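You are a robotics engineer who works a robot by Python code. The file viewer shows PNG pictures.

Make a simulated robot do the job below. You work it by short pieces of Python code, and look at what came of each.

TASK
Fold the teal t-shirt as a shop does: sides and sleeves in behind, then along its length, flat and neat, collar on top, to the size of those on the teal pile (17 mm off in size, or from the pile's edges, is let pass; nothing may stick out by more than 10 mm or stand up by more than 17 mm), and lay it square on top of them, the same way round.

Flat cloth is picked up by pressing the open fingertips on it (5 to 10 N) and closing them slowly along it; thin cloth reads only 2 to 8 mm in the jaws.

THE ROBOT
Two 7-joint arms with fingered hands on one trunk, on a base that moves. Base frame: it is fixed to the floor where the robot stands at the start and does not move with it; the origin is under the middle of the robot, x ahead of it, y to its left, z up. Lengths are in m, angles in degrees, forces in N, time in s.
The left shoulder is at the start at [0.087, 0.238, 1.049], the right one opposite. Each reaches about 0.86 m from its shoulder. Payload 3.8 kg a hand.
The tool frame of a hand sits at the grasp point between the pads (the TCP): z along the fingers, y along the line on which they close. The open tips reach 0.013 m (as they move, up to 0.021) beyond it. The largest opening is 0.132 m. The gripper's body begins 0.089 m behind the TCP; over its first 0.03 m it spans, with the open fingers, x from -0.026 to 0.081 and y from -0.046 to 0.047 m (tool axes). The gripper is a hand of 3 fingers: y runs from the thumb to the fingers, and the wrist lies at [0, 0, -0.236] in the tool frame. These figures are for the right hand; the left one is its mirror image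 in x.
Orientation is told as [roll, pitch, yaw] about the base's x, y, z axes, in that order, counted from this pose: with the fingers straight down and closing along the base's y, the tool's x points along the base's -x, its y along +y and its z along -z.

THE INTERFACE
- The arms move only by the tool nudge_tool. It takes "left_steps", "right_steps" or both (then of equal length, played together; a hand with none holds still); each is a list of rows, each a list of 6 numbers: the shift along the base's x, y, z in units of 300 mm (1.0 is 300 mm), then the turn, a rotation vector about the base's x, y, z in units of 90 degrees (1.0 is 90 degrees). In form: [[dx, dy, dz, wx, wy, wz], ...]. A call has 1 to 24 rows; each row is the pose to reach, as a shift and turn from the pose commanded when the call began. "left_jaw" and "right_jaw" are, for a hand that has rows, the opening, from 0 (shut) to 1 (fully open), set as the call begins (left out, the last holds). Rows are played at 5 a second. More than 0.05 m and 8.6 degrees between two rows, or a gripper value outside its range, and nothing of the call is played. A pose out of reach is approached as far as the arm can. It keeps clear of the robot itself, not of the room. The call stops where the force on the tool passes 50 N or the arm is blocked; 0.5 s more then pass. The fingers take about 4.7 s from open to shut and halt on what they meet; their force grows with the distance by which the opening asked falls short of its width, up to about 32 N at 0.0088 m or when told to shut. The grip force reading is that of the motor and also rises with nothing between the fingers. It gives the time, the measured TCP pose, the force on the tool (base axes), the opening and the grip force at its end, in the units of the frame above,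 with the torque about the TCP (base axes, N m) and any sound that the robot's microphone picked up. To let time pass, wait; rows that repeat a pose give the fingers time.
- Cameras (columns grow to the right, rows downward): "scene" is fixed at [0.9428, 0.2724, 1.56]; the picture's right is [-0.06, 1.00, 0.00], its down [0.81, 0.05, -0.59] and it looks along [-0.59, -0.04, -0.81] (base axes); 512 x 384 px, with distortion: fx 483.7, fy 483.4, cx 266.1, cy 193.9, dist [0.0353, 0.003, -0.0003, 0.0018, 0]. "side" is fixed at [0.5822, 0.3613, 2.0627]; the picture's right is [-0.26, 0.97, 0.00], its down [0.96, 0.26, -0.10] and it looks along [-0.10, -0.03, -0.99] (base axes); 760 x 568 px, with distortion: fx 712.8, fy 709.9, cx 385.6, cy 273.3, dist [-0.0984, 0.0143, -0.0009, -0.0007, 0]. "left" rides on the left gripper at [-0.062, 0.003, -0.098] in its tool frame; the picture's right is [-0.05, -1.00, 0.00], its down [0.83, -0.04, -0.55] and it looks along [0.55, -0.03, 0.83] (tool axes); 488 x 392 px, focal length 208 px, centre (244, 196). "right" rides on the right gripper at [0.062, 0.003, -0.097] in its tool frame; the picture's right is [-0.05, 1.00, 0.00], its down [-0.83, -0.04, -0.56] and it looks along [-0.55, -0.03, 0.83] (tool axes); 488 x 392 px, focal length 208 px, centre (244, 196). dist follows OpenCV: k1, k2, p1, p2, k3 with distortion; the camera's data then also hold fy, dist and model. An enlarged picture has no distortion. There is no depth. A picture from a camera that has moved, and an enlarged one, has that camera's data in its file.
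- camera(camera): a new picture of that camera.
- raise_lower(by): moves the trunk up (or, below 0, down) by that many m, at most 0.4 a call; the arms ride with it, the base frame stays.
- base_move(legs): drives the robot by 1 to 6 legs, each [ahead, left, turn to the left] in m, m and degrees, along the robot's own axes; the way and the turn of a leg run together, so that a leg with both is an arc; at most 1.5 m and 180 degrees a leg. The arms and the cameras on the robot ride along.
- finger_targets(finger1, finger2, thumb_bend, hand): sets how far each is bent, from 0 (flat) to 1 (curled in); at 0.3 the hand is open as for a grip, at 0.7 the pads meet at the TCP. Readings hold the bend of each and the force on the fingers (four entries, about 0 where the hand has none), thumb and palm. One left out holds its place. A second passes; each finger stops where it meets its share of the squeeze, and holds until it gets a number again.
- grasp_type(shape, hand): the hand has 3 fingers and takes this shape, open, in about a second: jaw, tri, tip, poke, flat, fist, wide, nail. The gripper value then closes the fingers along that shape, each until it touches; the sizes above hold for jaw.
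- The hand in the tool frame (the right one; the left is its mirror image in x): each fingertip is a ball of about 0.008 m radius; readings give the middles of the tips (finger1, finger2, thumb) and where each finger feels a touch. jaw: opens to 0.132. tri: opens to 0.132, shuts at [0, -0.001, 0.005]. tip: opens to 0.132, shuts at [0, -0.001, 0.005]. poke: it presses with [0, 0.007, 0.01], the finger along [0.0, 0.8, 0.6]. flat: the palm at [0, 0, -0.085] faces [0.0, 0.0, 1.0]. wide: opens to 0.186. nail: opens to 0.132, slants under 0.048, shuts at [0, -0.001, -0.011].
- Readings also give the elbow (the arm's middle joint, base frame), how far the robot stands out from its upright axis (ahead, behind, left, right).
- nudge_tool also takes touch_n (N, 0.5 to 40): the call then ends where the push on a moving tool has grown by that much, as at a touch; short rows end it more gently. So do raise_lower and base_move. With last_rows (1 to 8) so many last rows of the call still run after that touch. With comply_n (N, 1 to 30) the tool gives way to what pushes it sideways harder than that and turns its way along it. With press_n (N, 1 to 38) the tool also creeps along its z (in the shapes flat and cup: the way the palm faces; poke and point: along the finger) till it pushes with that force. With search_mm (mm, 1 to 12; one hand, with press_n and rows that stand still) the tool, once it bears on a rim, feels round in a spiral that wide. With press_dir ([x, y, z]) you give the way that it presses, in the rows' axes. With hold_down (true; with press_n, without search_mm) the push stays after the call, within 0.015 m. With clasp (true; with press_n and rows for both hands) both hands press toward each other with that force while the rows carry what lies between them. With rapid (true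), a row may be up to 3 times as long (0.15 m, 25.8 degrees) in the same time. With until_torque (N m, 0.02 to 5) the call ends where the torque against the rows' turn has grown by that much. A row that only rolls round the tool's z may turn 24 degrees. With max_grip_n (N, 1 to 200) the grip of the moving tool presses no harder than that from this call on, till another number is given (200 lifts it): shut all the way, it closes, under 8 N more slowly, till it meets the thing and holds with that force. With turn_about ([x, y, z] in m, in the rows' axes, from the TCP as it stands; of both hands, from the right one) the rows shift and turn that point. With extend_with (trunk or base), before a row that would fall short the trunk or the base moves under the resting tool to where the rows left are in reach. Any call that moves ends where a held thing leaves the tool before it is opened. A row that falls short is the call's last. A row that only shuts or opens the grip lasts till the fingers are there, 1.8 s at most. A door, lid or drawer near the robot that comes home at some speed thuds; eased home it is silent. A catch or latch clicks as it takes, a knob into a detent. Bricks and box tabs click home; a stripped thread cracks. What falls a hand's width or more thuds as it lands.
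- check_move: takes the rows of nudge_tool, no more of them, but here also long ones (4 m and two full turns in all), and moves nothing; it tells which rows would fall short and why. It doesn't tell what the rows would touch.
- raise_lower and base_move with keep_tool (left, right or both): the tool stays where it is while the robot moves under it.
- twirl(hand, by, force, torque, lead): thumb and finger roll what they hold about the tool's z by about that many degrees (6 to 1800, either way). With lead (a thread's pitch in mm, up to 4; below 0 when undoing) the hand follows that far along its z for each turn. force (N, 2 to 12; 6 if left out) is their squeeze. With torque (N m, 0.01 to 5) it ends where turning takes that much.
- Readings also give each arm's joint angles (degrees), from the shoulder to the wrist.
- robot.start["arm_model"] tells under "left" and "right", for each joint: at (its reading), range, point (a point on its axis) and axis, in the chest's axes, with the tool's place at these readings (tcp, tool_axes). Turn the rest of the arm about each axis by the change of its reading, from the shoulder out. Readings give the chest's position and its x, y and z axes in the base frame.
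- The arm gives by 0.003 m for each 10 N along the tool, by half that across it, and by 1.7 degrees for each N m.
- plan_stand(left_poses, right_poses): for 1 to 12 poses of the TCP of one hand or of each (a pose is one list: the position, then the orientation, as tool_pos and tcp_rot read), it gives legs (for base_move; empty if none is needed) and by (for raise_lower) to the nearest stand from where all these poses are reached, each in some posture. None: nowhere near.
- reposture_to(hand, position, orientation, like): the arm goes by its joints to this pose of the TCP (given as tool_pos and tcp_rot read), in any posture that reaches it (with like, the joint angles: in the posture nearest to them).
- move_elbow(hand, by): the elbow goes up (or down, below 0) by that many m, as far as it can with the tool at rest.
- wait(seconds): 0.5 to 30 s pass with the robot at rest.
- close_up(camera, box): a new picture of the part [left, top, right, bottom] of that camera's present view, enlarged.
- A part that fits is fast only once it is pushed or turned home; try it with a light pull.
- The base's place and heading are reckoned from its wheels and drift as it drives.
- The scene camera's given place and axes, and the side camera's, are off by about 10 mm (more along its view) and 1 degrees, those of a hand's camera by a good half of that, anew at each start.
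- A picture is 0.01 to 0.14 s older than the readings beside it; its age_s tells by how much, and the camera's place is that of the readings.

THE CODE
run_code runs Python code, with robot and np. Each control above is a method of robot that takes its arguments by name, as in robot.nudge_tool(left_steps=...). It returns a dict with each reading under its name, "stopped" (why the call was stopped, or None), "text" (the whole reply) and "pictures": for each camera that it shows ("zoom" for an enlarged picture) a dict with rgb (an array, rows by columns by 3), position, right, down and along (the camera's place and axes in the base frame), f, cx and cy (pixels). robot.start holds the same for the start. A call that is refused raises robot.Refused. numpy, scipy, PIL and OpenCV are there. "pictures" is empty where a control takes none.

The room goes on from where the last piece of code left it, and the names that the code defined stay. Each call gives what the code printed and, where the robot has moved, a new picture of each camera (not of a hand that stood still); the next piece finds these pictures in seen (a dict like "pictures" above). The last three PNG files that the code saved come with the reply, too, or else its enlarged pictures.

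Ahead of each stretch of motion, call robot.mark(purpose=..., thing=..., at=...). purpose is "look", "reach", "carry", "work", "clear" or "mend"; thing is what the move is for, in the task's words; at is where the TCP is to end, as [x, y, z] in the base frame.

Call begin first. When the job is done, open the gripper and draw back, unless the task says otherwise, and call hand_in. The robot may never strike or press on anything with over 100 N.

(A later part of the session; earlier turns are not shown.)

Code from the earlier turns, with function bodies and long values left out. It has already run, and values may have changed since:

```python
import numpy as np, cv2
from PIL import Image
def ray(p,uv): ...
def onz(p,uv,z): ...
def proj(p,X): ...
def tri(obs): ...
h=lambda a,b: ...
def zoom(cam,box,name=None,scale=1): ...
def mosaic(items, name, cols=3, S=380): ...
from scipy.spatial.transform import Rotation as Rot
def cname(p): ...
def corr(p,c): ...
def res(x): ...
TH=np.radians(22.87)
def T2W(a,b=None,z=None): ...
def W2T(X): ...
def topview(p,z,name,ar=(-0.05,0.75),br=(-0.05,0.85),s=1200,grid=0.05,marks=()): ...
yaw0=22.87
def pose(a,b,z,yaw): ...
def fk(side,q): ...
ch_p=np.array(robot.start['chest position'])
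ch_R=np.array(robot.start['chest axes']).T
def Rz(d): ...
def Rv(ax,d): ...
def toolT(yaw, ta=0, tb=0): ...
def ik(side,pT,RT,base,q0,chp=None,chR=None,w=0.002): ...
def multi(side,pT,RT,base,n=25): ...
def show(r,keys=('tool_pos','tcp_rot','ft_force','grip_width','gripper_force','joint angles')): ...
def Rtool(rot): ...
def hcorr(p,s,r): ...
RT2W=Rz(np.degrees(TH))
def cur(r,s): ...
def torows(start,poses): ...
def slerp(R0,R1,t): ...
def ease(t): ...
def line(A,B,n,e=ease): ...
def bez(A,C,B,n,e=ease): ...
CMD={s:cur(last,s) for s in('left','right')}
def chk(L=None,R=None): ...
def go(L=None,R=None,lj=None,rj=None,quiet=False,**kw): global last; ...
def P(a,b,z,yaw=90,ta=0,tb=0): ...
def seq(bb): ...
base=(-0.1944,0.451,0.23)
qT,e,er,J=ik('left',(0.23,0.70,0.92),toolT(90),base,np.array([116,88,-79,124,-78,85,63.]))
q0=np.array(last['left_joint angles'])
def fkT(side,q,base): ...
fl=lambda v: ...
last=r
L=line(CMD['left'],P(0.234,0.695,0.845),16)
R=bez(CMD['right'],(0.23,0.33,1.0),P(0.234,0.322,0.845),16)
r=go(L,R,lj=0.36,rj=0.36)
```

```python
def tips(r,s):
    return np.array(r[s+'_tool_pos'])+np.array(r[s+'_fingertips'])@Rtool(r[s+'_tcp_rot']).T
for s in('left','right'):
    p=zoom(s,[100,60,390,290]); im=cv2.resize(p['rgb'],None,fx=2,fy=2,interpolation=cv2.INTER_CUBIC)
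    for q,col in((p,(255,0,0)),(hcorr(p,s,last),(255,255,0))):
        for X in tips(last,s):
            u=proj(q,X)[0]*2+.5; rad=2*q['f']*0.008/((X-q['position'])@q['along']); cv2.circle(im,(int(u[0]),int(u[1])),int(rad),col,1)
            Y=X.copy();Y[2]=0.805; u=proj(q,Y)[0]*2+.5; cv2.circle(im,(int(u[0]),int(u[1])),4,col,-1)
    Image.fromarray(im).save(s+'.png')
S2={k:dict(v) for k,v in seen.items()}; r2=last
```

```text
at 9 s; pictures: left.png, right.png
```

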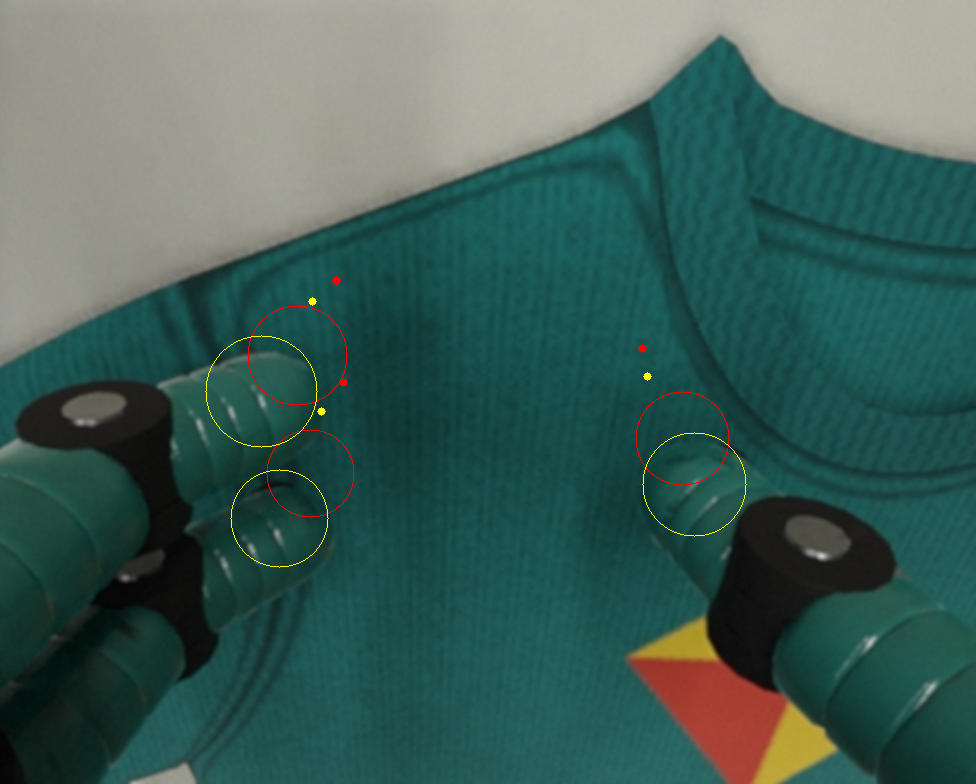

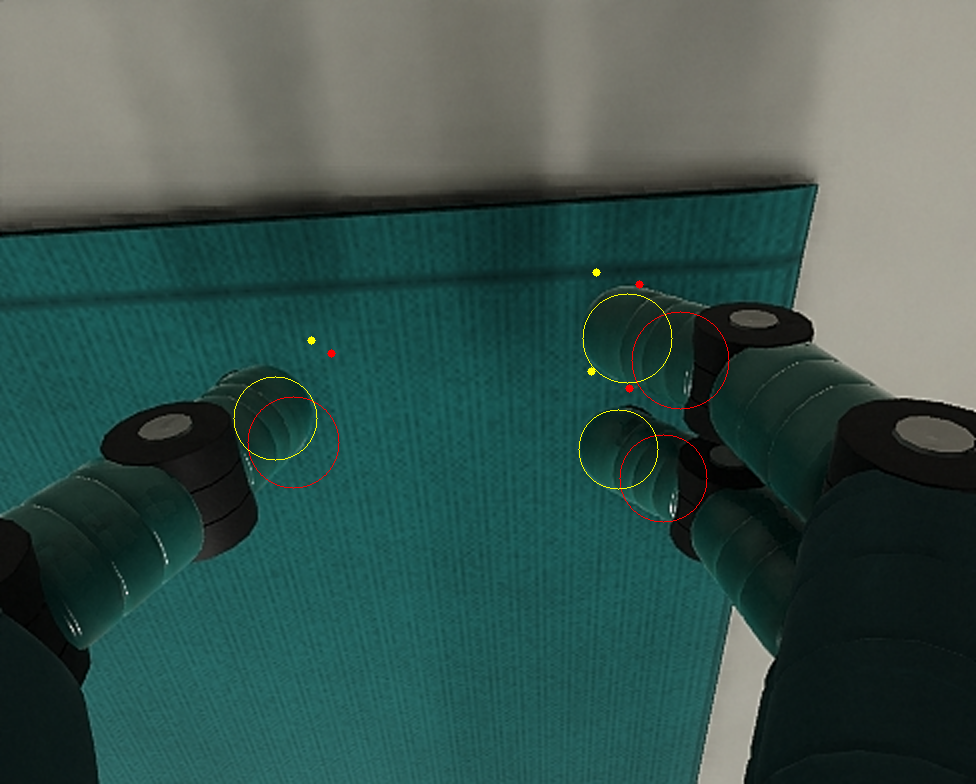

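```python
pl=hcorr(zoom('left',[100,60,390,290]),'left',last); pr=hcorr(zoom('right',[100,60,390,290]),'right',last)
for z in(0.800,0.804,0.808):
    print(z,'collarN',W2T(onz(pl,h(721,36),z)),'kiteL',W2T(onz(pl,h(627,658),z)),'hem',W2T(onz(pr,[h(818,185),h(0,237)],z)).ravel())
_=topview(hcorr(seen['left'],'left',last),0.804,'tl',ar=(0,0.5),br=(0.25,0.8))
_=topview(hcorr(seen['right'],'right',last),0.804,'tr',ar=(0,0.5),br=(0.25,0.8))
```

```text
0.8 collarN [[0.2691 0.7525 0.8   ]] kiteL [[0.2787 0.6094 0.8   ]] hem [0.1544 0.2955 0.8    0.3307 0.2963 0.8   ]
0.804 collarN [[0.268  0.7526 0.804 ]] kiteL [[0.2773 0.614  0.804 ]] hem [0.1563 0.2946 0.804  0.328  0.2954 0.804 ]
0.808 collarN [[0.2668 0.7527 0.808 ]] kiteL [[0.2758 0.6185 0.808 ]] hem [0.1582 0.2937 0.808  0.3253 0.2944 0.808 ]
at 9 s; pictures: tl.png, tr.png
```

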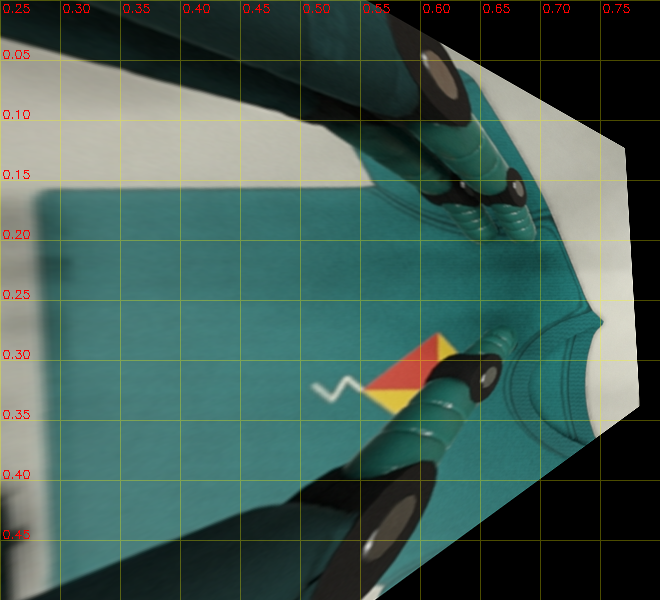

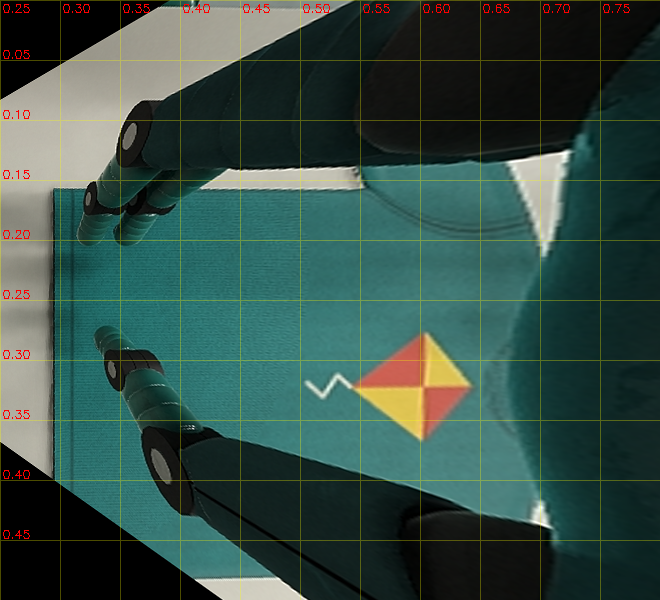

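```python
robot.mark(purpose='reach',thing='teal t-shirt, near side fold line',at=fl(T2W(0.233,0.698,0.816)))
r=go(line(CMD['left'],P(0.233,0.698,0.823),3),line(CMD['right'],P(0.233,0.320,0.823),3),quiet=True)
r=go([CMD['left']]*6,[CMD['right']]*6,press_n=7)
print(r['text'])
```

```text
t 12.2 stopped: None
  left T [0.2326 0.6981 0.8167] tcp_rot=[0.1, 0.0, 112.9] ft_force=[-1.2, -0.3, 8.2] grip_width=0.0471 gripper_force=0.1 joint angles=[105.3, 84.9, -77.7, 124.7, -86.4, 79.8, 63.8]
  right T [0.2328 0.3196 0.8127] tcp_rot=[0.3, 0.0, 113.0] ft_force=[-1.4, -0.8, 7.3] grip_width=0.0475 gripper_force=0.1 joint angles=[99.3, 62.5, -64.7, 121.3, 88.0, -91.9, -99.0]
time_s: 12.2
left_tool_pos: [0.5369, 0.5037, 0.8167]
left_tcp_rot: [0.1, 0.0, 112.9]
left_ft_force: [-1.2, -0.3, 8.2]
left_mean force: [-0.9, -1.25, 4.33]
left_ft_torque: [0.26, 0.02, -0.05]
left_grip_width: 0.0471
left_gripper_force: 0.1
left_shape: jaw
left_bend: [0.56, 0.56, 0.56]
left_finger forces: [0.0, 0.0, 0.1, 0.0, 0.0, 0.1]
left_fingertips: [[-0.0116, 0.0311, 0.0049], [0.0115, 0.0311, 0.0053], [-0.0001, -0.0331, 0.0038]]
left_joint angles: [105.3, 84.9, -77.7, 124.7, -86.4, 79.8, 63.8]
left_elbow: [0.297, 0.6741, 1.1039]
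right_tool_pos: [0.6841, 0.1551, 0.8127]
right_tcp_rot: [0.3, 0.0, 113.0]
right_ft_force: [-1.4, -0.8, 7.3]
right_mean force: [-0.98, -0.38, 2.83]
right_ft_torque: [-0.02, -0.04, -0.09]
right_grip_width: 0.0475
right_gripper_force: 0.1
right_shape: jaw
right_bend: [0.55, 0.55, 0.56]
right_finger forces: [0.0, 0.1, 0.0, 0.1, 0.0, 0.0]
right_fingertips: [[0.0118, 0.0319, 0.0049], [-0.012, 0.0315, 0.0056], [0.0001, -0.0332, 0.004]]
right_joint angles: [99.3, 62.5, -64.7, 121.3, 88.0, -91.9, -99.0]
right_elbow: [0.729, -0.1399, 1.0411]
left joints allow a turn about the tool's z of: [230.0, -100.0]
right joints allow a turn about the tool's z of: [270.0, -70.0]
trunk travel left (down, up): [-0.356, 0.125]
robot x, y, heading: [0.2397, 0.1103, 23.1]
stands out: [0.5, 0.28, 0.56, 0.48]
chest position: [0.2774, 0.1262, 1.0561]
chest axes: [[0.809, 0.3451, -0.476], [-0.3923, 0.9198, 0.0001], [0.4378, 0.1867, 0.8795]]
at 12 s; pictures: scene, right, left, side
```

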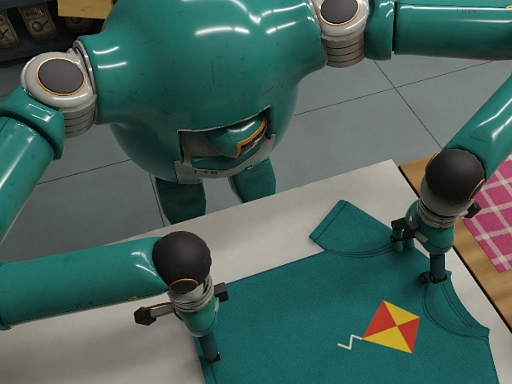

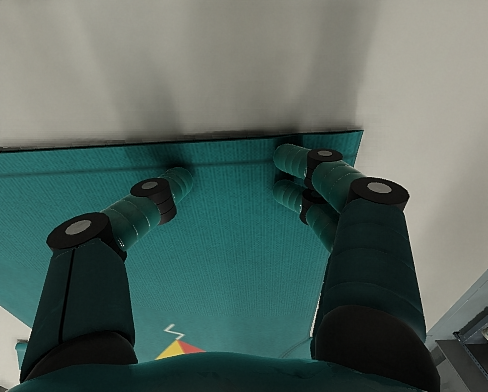

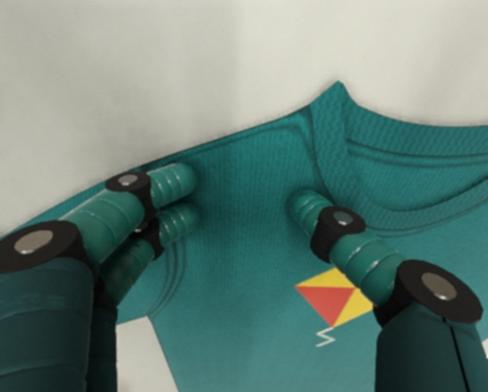

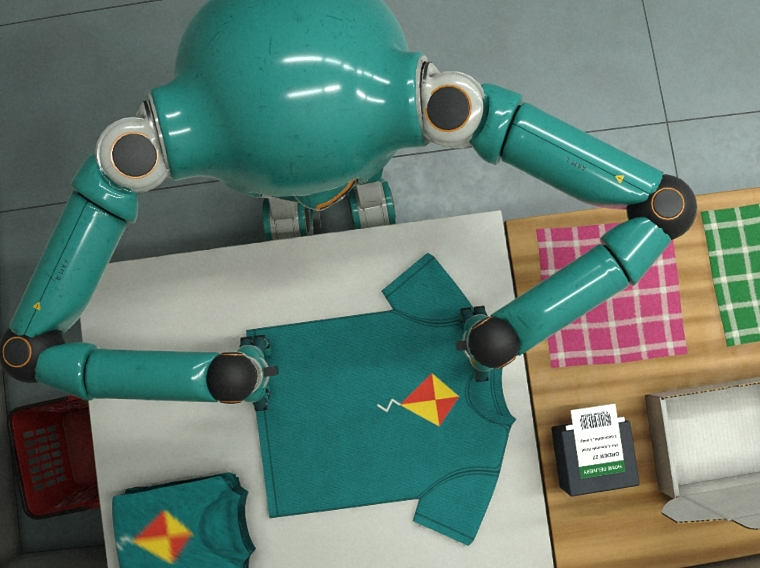

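```python
ZC={'left':0.8167,'right':0.8127}
robot.mark(purpose='work',thing='teal t-shirt, pinch the near fold line',at=fl(T2W(0.233,0.698,0.816)))
r=go([CMD['left']]*8,[CMD['right']]*8,lj=0,rj=0,press_n=7)
for s in('left','right'): print(r[s+'_fingertips'],r[s+'_finger forces'])
zoom('left',[130,70,370,290],'left',2); zoom('right',[120,70,360,290],'right',2);
```

```text
t 17.2 stopped: None
  left T [0.2328 0.6974 0.8161] tcp_rot=[0.0, 0.0, 112.9] ft_force=[-1.7, -1.3, 8.6] grip_width=0.0023 gripper_force=32.0 joint angles=[105.2, 84.7, -77.6, 124.6, -86.5, 79.8, 64.0]
  right T [0.2331 0.3206 0.813 ] tcp_rot=[0.0, -0.1, 113.0] ft_force=[-2.1, 0.6, 6.3] grip_width=0.0 gripper_force=32.2 joint angles=[99.2, 62.5, -64.7, 121.5, 87.7, -91.8, -98.8]
[[-0.0118, 0.0072, 0.0047], [0.0121, 0.0066, 0.0041], [0.0001, -0.0104, 0.0032]] [0.0, 0.1, 0.0, 0.0, 0.0, 0.1]
[[0.0109, 0.0052, 0.0049], [-0.0115, 0.0067, 0.005], [0.0001, -0.0107, 0.0042]] [0.0, 0.0, 0.0, 0.0, 0.1, 0.1]
at 17 s; pictures: scene, right, left, side, left.png, right.png
```

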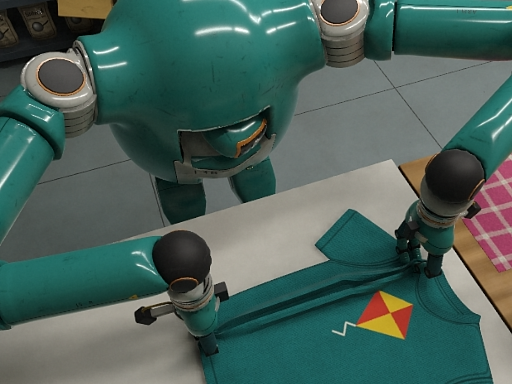

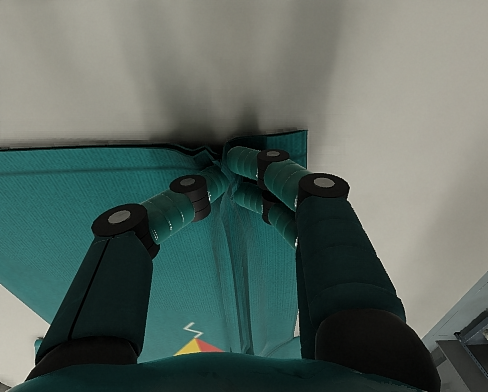

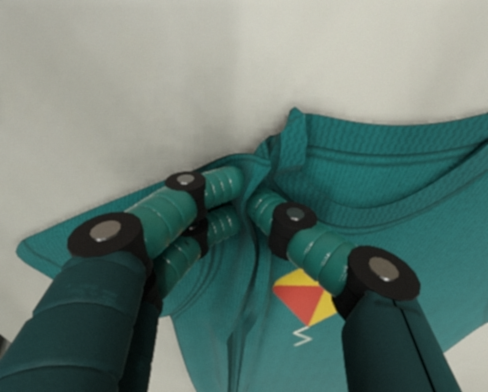

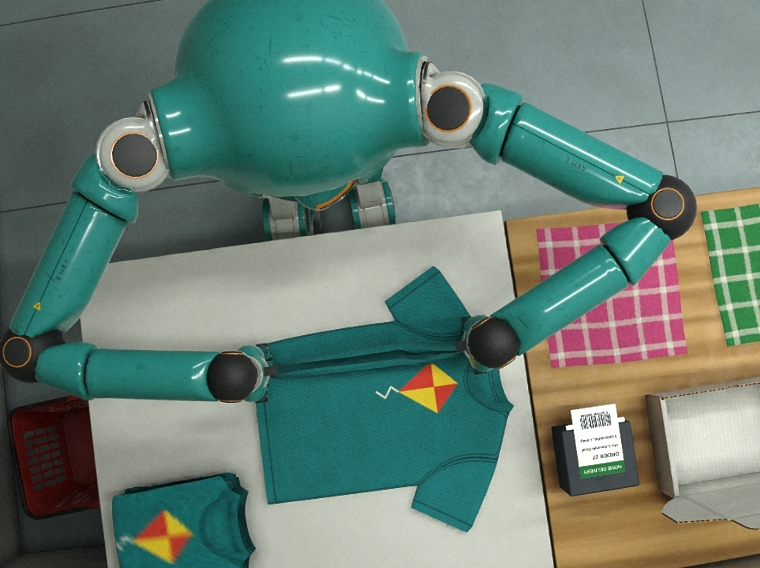

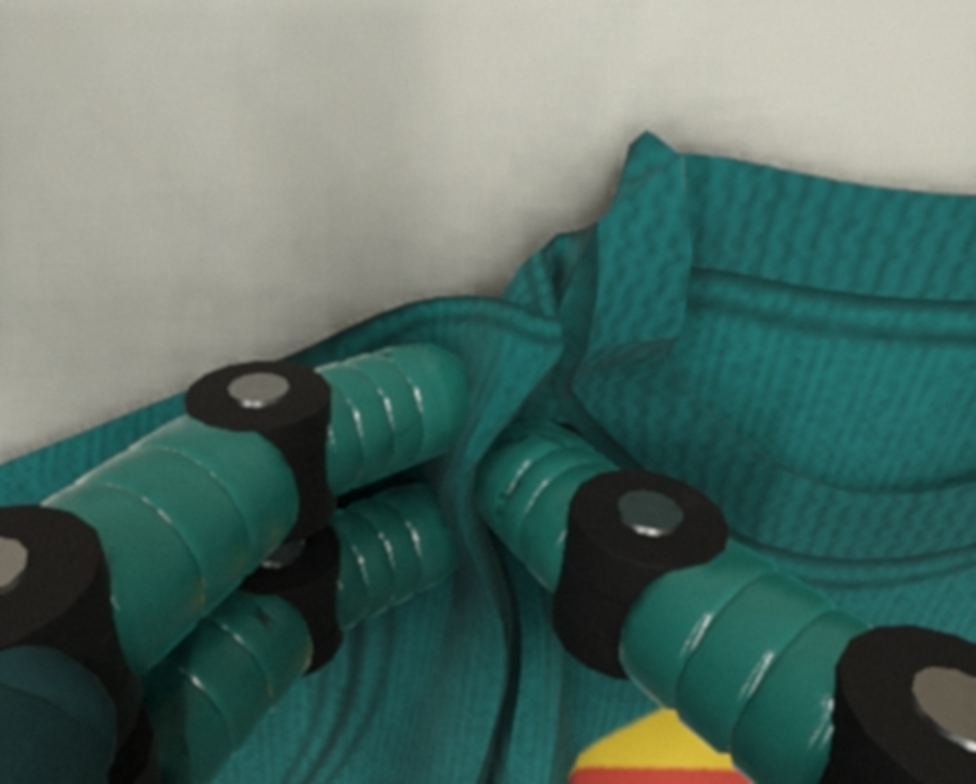

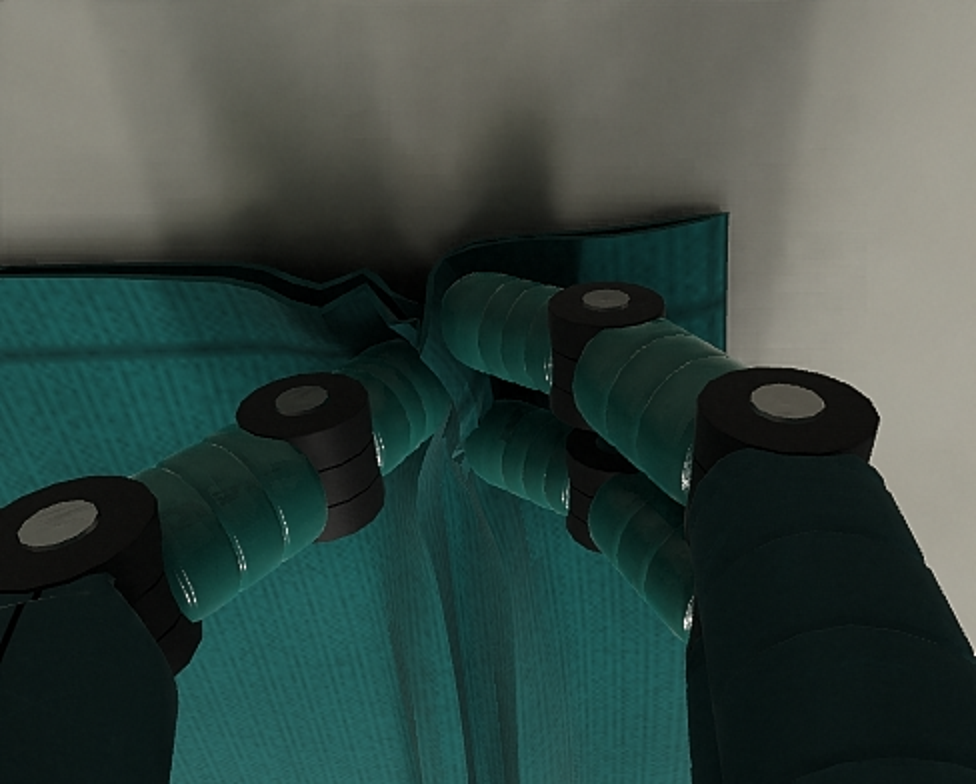

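```python
robot.mark(purpose='work',thing='teal t-shirt, near side and sleeve in behind',at=fl(T2W(0.385,0.699,0.995)))
L=line(CMD['left'],P(0.275,0.699,ZC['left']+0.07),6); R=line(CMD['right'],P(0.275,0.319,ZC['right']+0.07),6)
r=go(L,R)
zoom('left',[100,50,400,320],'left',2); zoom('right',[100,50,400,320],'right',2);
```

```text
t 18.9 stopped: None
  left T [0.2744 0.6994 0.8836] tcp_rot=[0.2, 0.1, 112.7] ft_force=[-0.2, -2.6, -1.2] grip_width=0.0019 gripper_force=33.0 joint angles=[111.5, 82.5, -72.9, 114.3, -78.9, 88.9, 57.4]
  right T [0.2749 0.3189 0.8792] tcp_rot=[0.3, 0.1, 113.0] ft_force=[-1.3, 0.5, 0.8] grip_width=0.0 gripper_force=31.8 joint angles=[106.2, 61.6, -60.7, 111.4, 94.8, -98.3, -105.6]
at 19 s; pictures: scene, right, left, side, left.png, right.png
```

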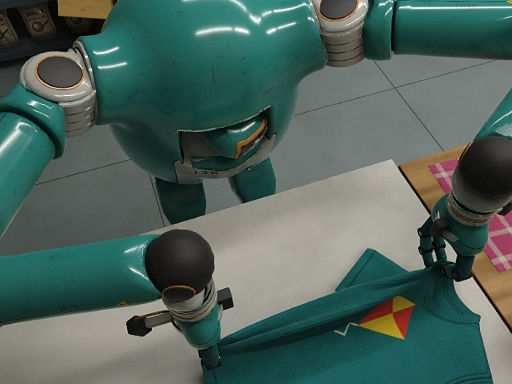

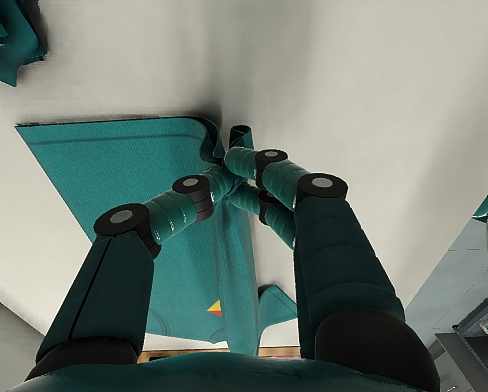

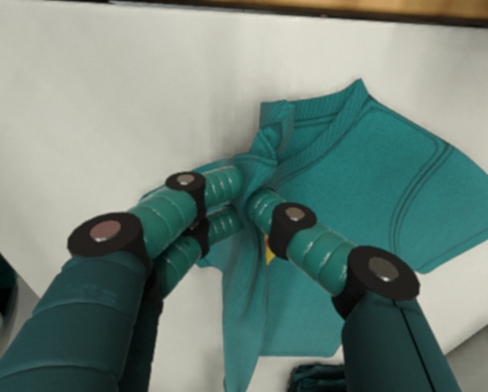

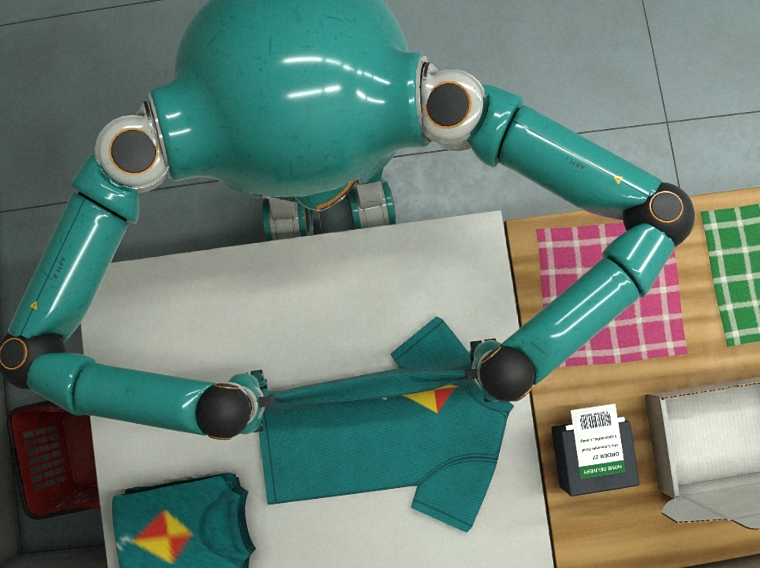

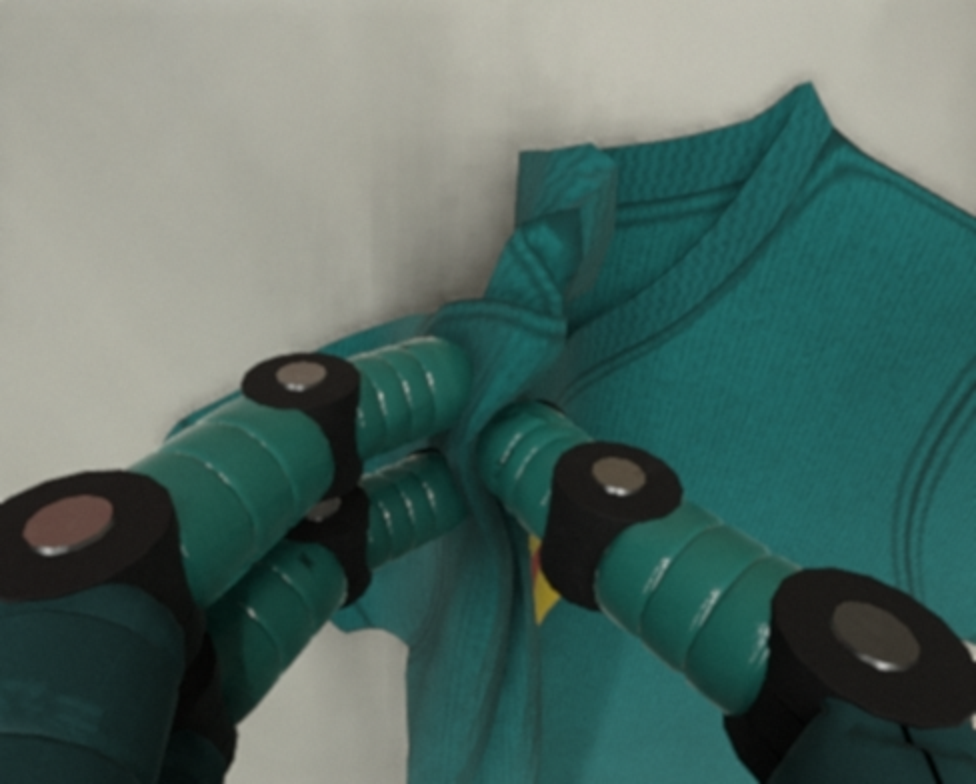

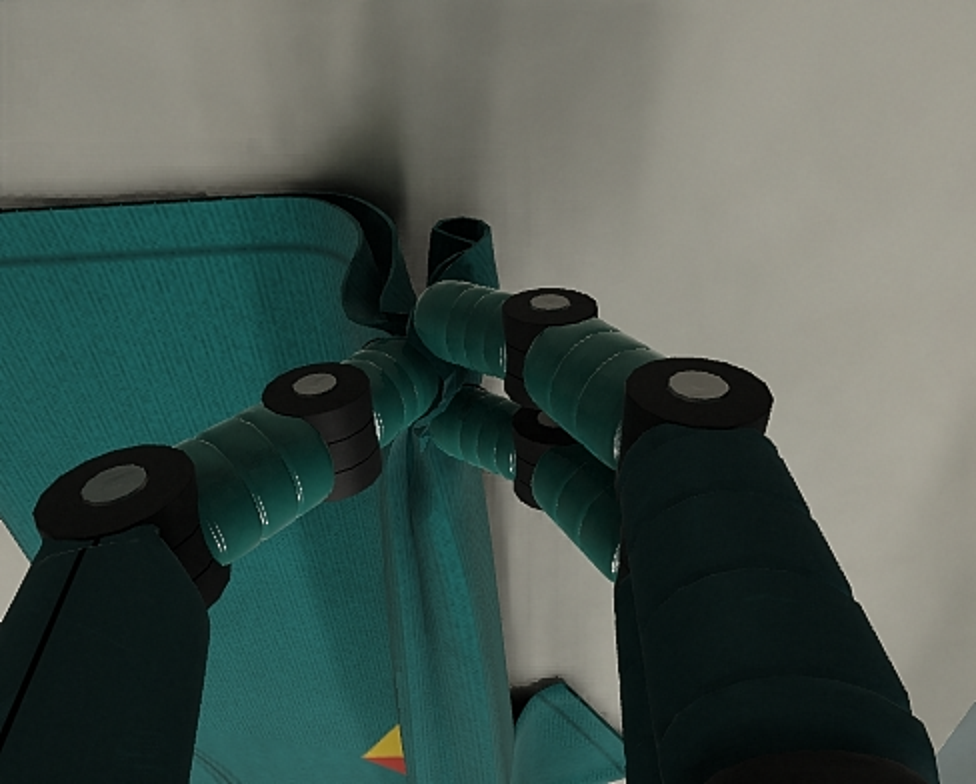

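```python
L=line(CMD['left'],P(0.365,0.699,ZC['left']+0.18),8); R=line(CMD['right'],P(0.365,0.319,ZC['right']+0.18),8)
print(chk(L,R))
r=go(L,R)
zoom('left',[100,50,400,320],'left',2); zoom('right',[100,50,400,392],'right',2);
```

```text
every row is in reach
left fingertips at the last pose, as now bent (base frame): [[0.647, 0.565, 0.988], [0.657, 0.543, 0.989], [0.667, 0.56, 0.99]]
right fingertips at the last pose, as now bent (base frame): [[0.807, 0.192, 0.984], [0.797, 0.214, 0.985], [0.814, 0.208, 0.986]]
t 24.0 stopped: None
  left T [0.3642 0.6997 0.993 ] tcp_rot=[0.1, 0.0, 112.7] ft_force=[-0.1, -2.8, -1.4] grip_width=0.0019 gripper_force=32.3 joint angles=[124.8, 70.6, -72.7, 84.3, -75.7, 103.3, 43.6]
  right T [0.3643 0.3185 0.9896] tcp_rot=[0.2, 0.2, 112.9] ft_force=[-1.6, 0.7, 0.7] grip_width=0.0 gripper_force=31.9 joint angles=[124.9, 55.8, -68.1, 82.0, 101.8, -104.8, -123.2]
at 24 s; pictures: scene, right, left, side, left.png, right.png
```

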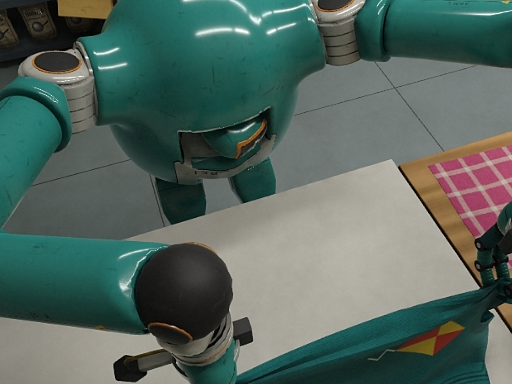

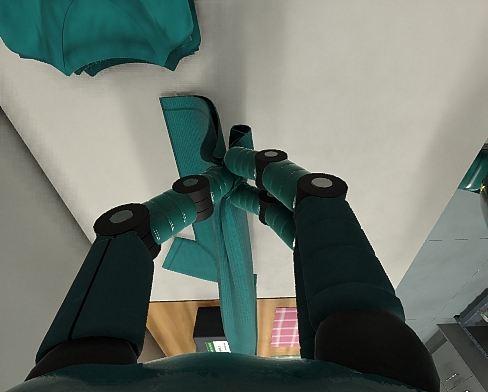

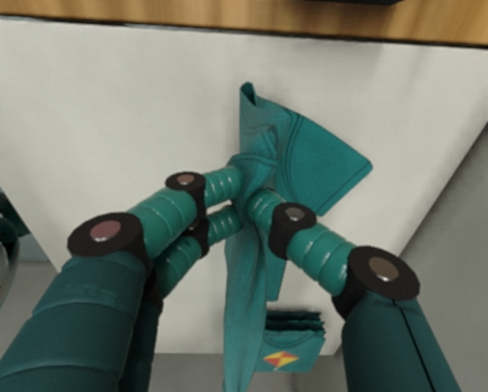

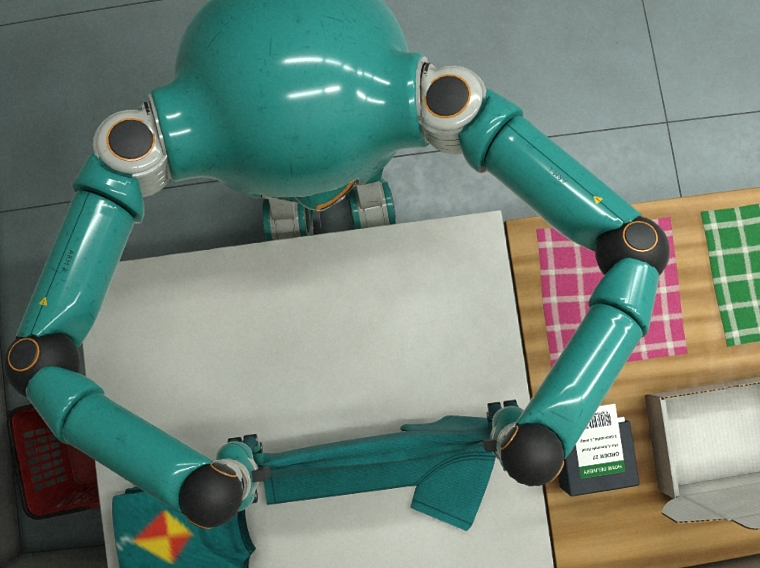

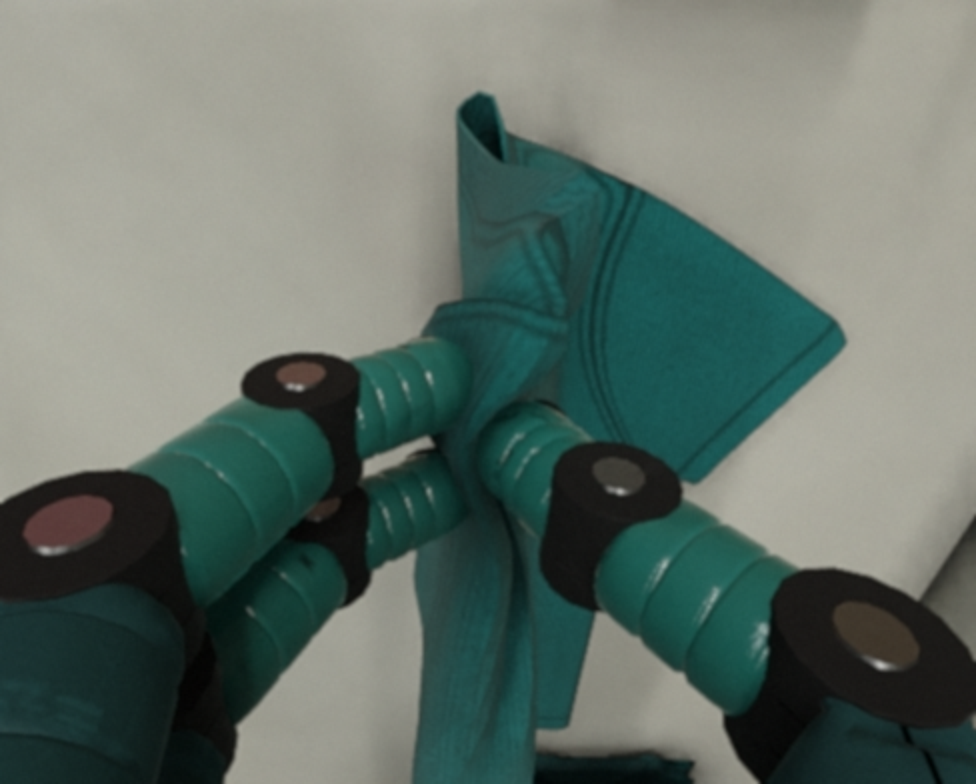

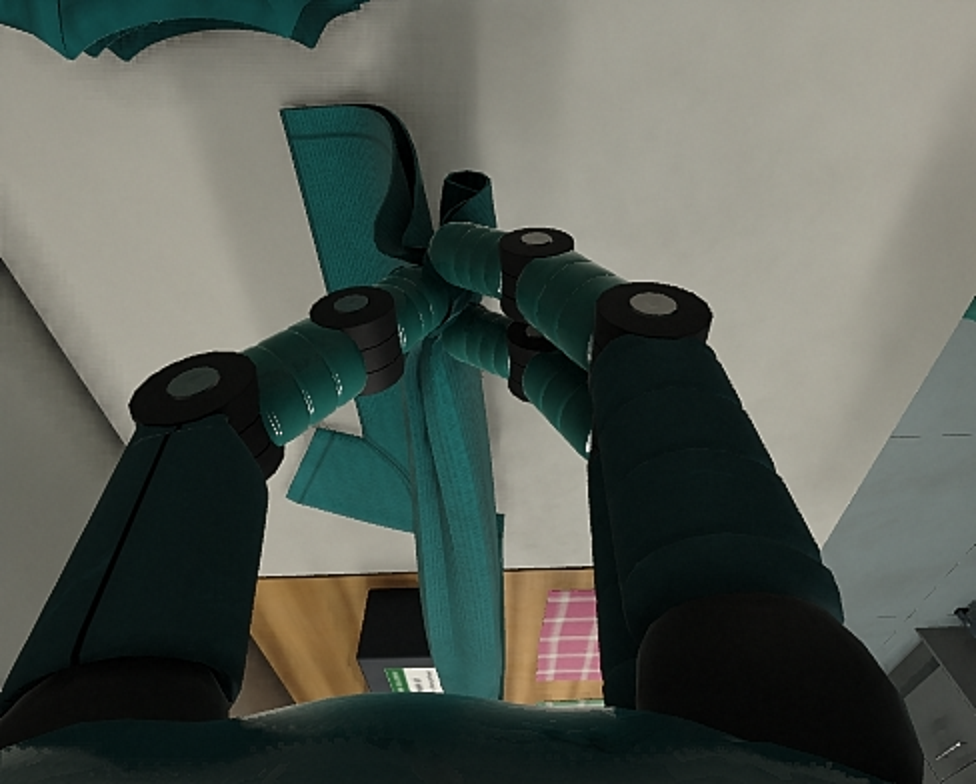

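```python
PILE_R1=hcorr(zoom('right',[0,0,220,100],'a',2),'right',last)
PILE_L1=hcorr(zoom('left',[240,295,340,385],'b',2),'left',last)
zoom('side',[250,380,520,540],'c',1);
```

```text
at 25 s; pictures: a.png, b.png, c.png
```

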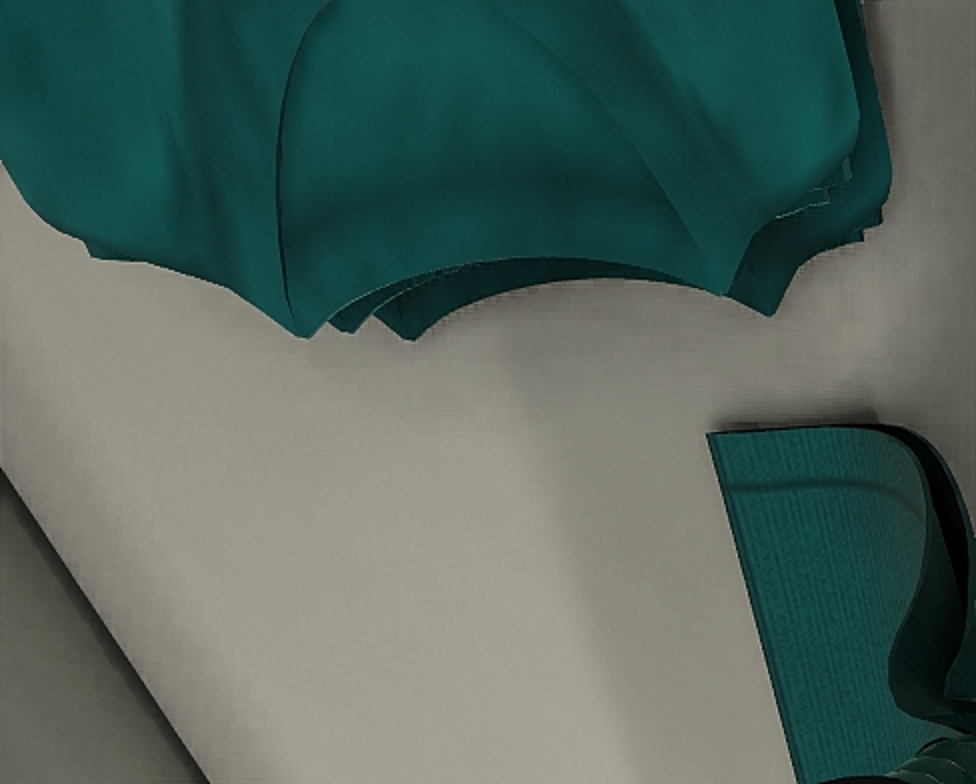

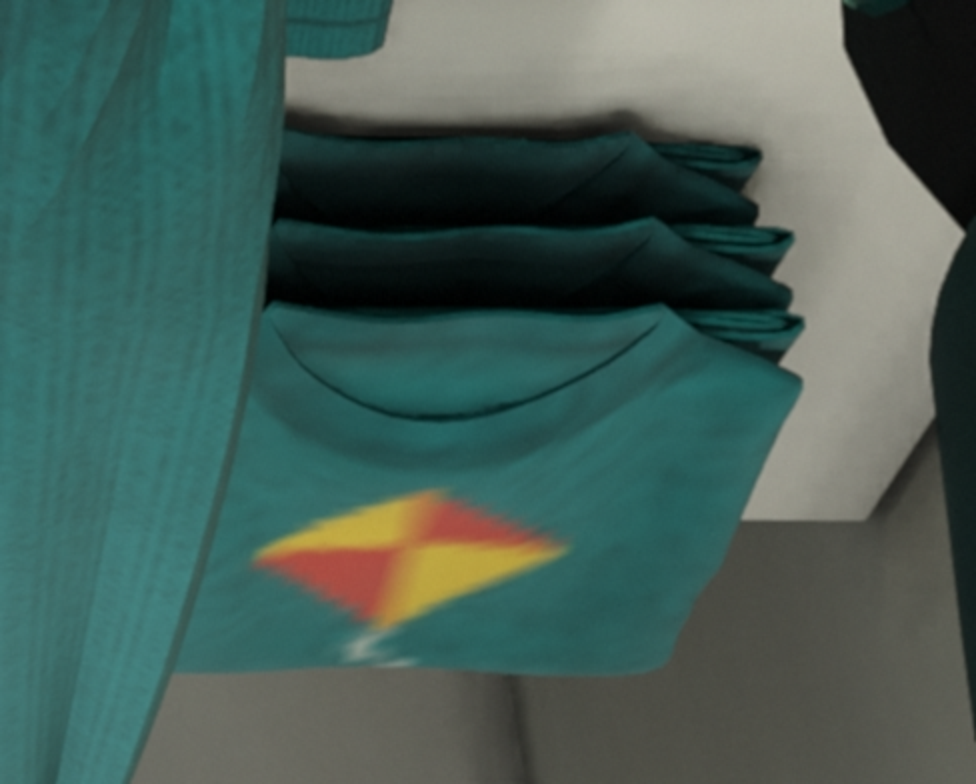

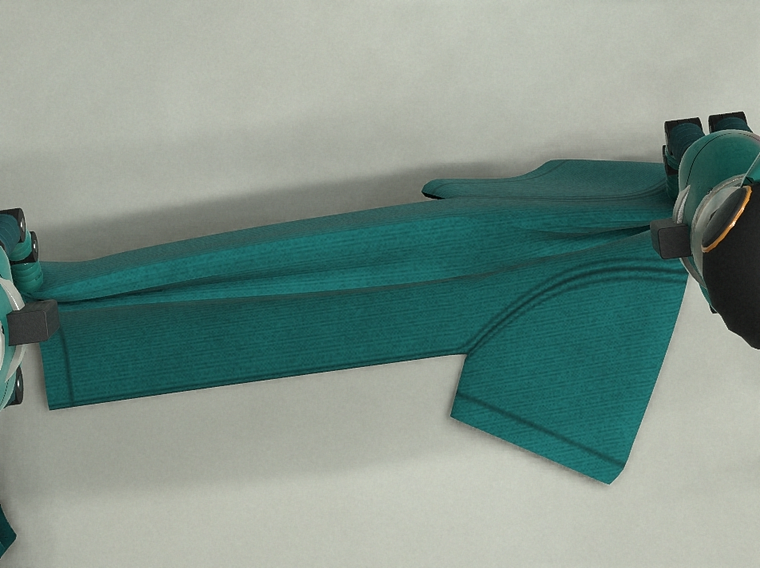

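```python
def layp(s,bb,a0,a1,h0,h1,ta,n=20,drop=0.02,tail=0.02):
    sg=np.sign(a1-a0); K=np.array([[a0,h0],[a0+sg*0.004,h0-drop],[a1-sg*tail,h1+0.006],[a1,h1]])
    d=np.r_[0,np.cumsum(np.linalg.norm(np.diff(K,axis=0),axis=1))]; out=[]
    for i in range(1,n+1):
        t=ease(i/n); a_=np.interp(t*d[-1],d,K[:,0]); h_=np.interp(t*d[-1],d,K[:,1])
        out.append(P(a_,bb,ZC[s]+h_,90,ta*t))
    return out
L=layp('left',0.699,0.365,0.19,0.178,0.007,15); R=layp('right',0.319,0.365,0.19,0.178,0.007,15)
t=chk(L,R); print(t)
if t.startswith('every'):
    robot.mark(purpose='work',thing='teal t-shirt, near side and sleeve in behind',at=fl(T2W(*L[-1][0])))
    r=go(L,R)
    zoom('left',[100,50,400,320],'left',2); zoom('right',[100,50,400,320],'right',2);
```

```text
every row is in reach
left fingertips at the last pose, as now bent (base frame): [[0.487, 0.497, 0.814], [0.497, 0.476, 0.815], [0.506, 0.493, 0.82]]
right fingertips at the last pose, as now bent (base frame): [[0.647, 0.125, 0.81], [0.637, 0.147, 0.811], [0.653, 0.14, 0.815]]
t 29.7 stopped: None
  left T [0.1914 0.6996 0.8198] tcp_rot=[-14.6, 0.1, 112.8] ft_force=[0.0, -2.2, -1.9] grip_width=0.0019 gripper_force=31.8 joint angles=[51.3, 61.5, -9.3, 143.8, -111.9, 115.1, 66.7]
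  right T [0.1899 0.3186 0.8168] tcp_rot=[-15.1, -0.1, 112.6] ft_force=[-1.1, 0.5, 3.5] grip_width=0.0 gripper_force=31.9 joint angles=[106.5, 66.7, -74.9, 142.8, 73.4, -87.6, -78.1]
at 30 s; pictures: scene, right, left, side, left.png, right.png
```

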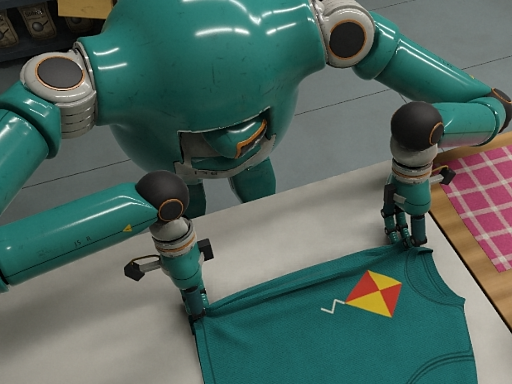

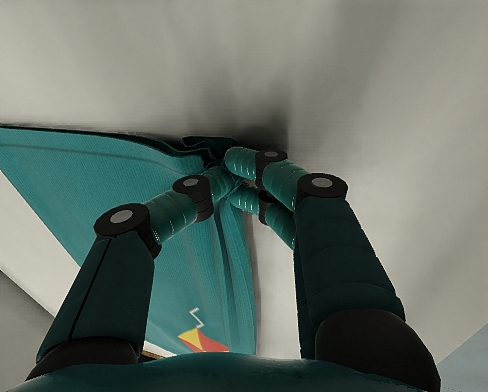

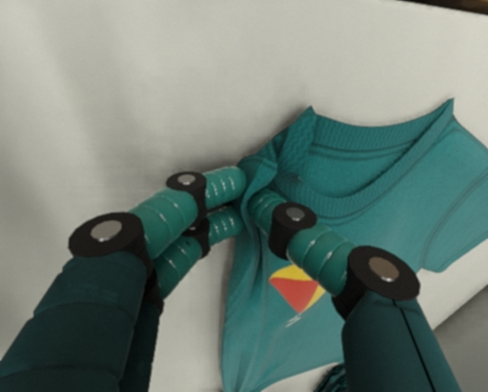

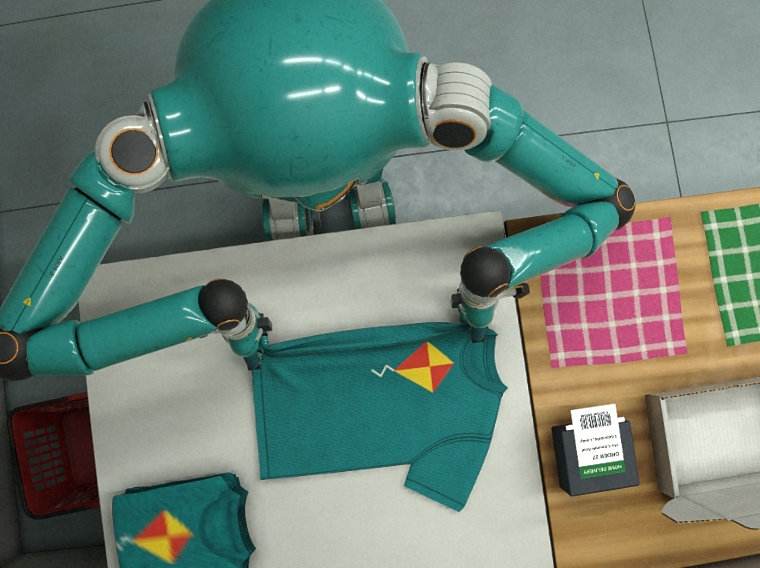

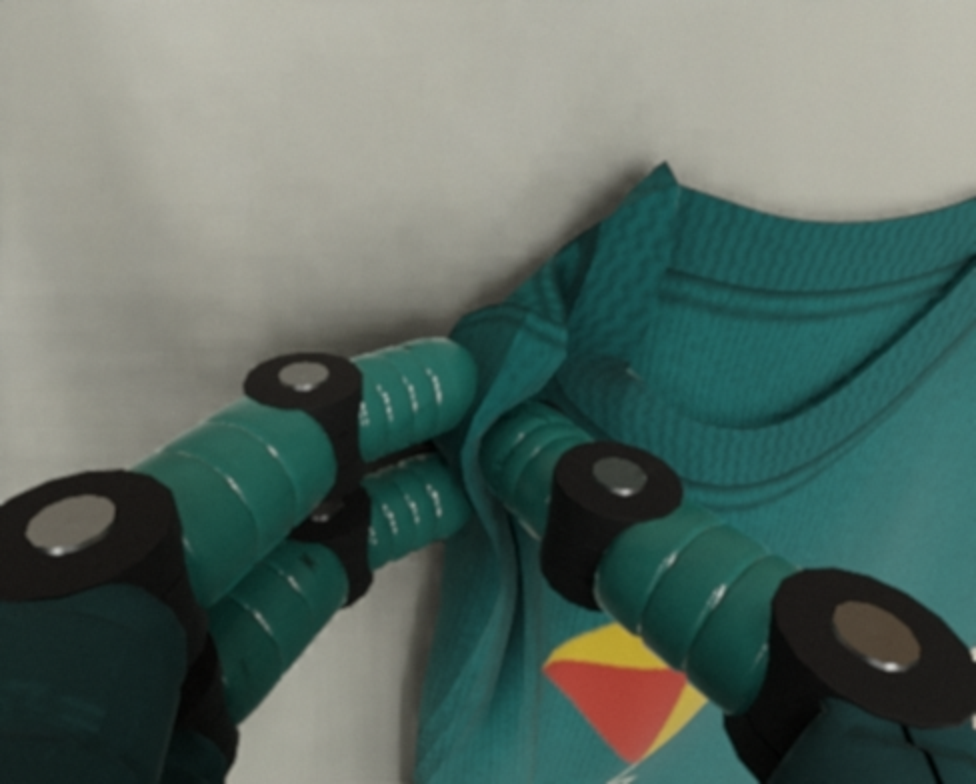

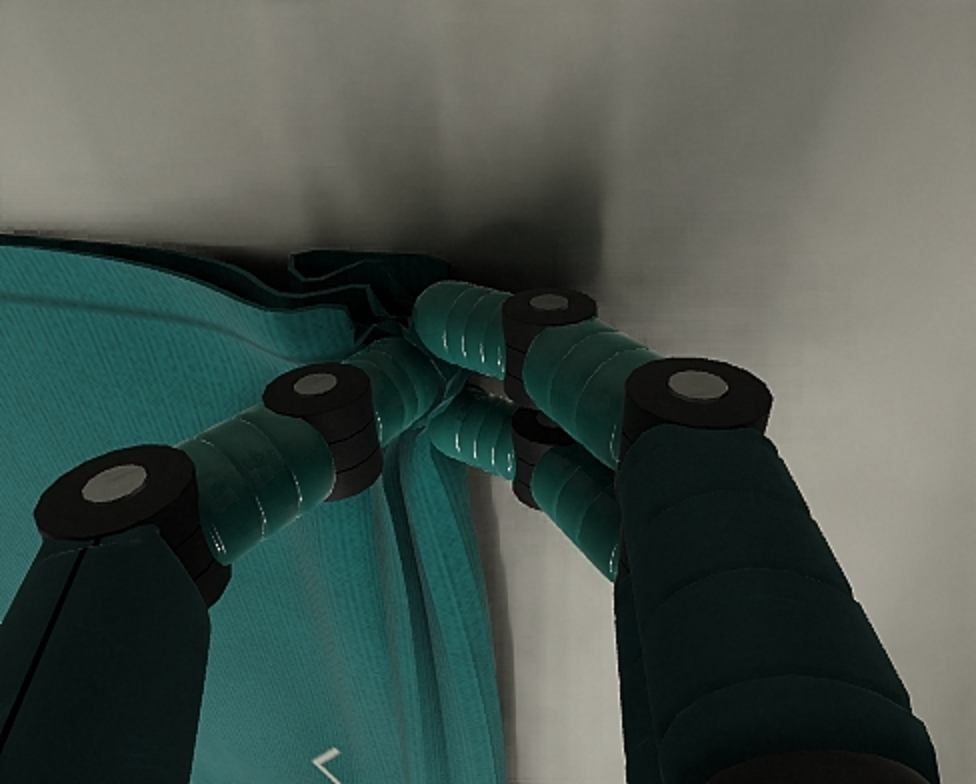

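```python
zoom('scene',[180,220,480,350],'a',2); zoom('right',[170,110,290,230],'b',2); zoom('side',[240,290,520,400],'c',1);
```

```text
at 30 s; pictures: a.png, b.png, c.png
```

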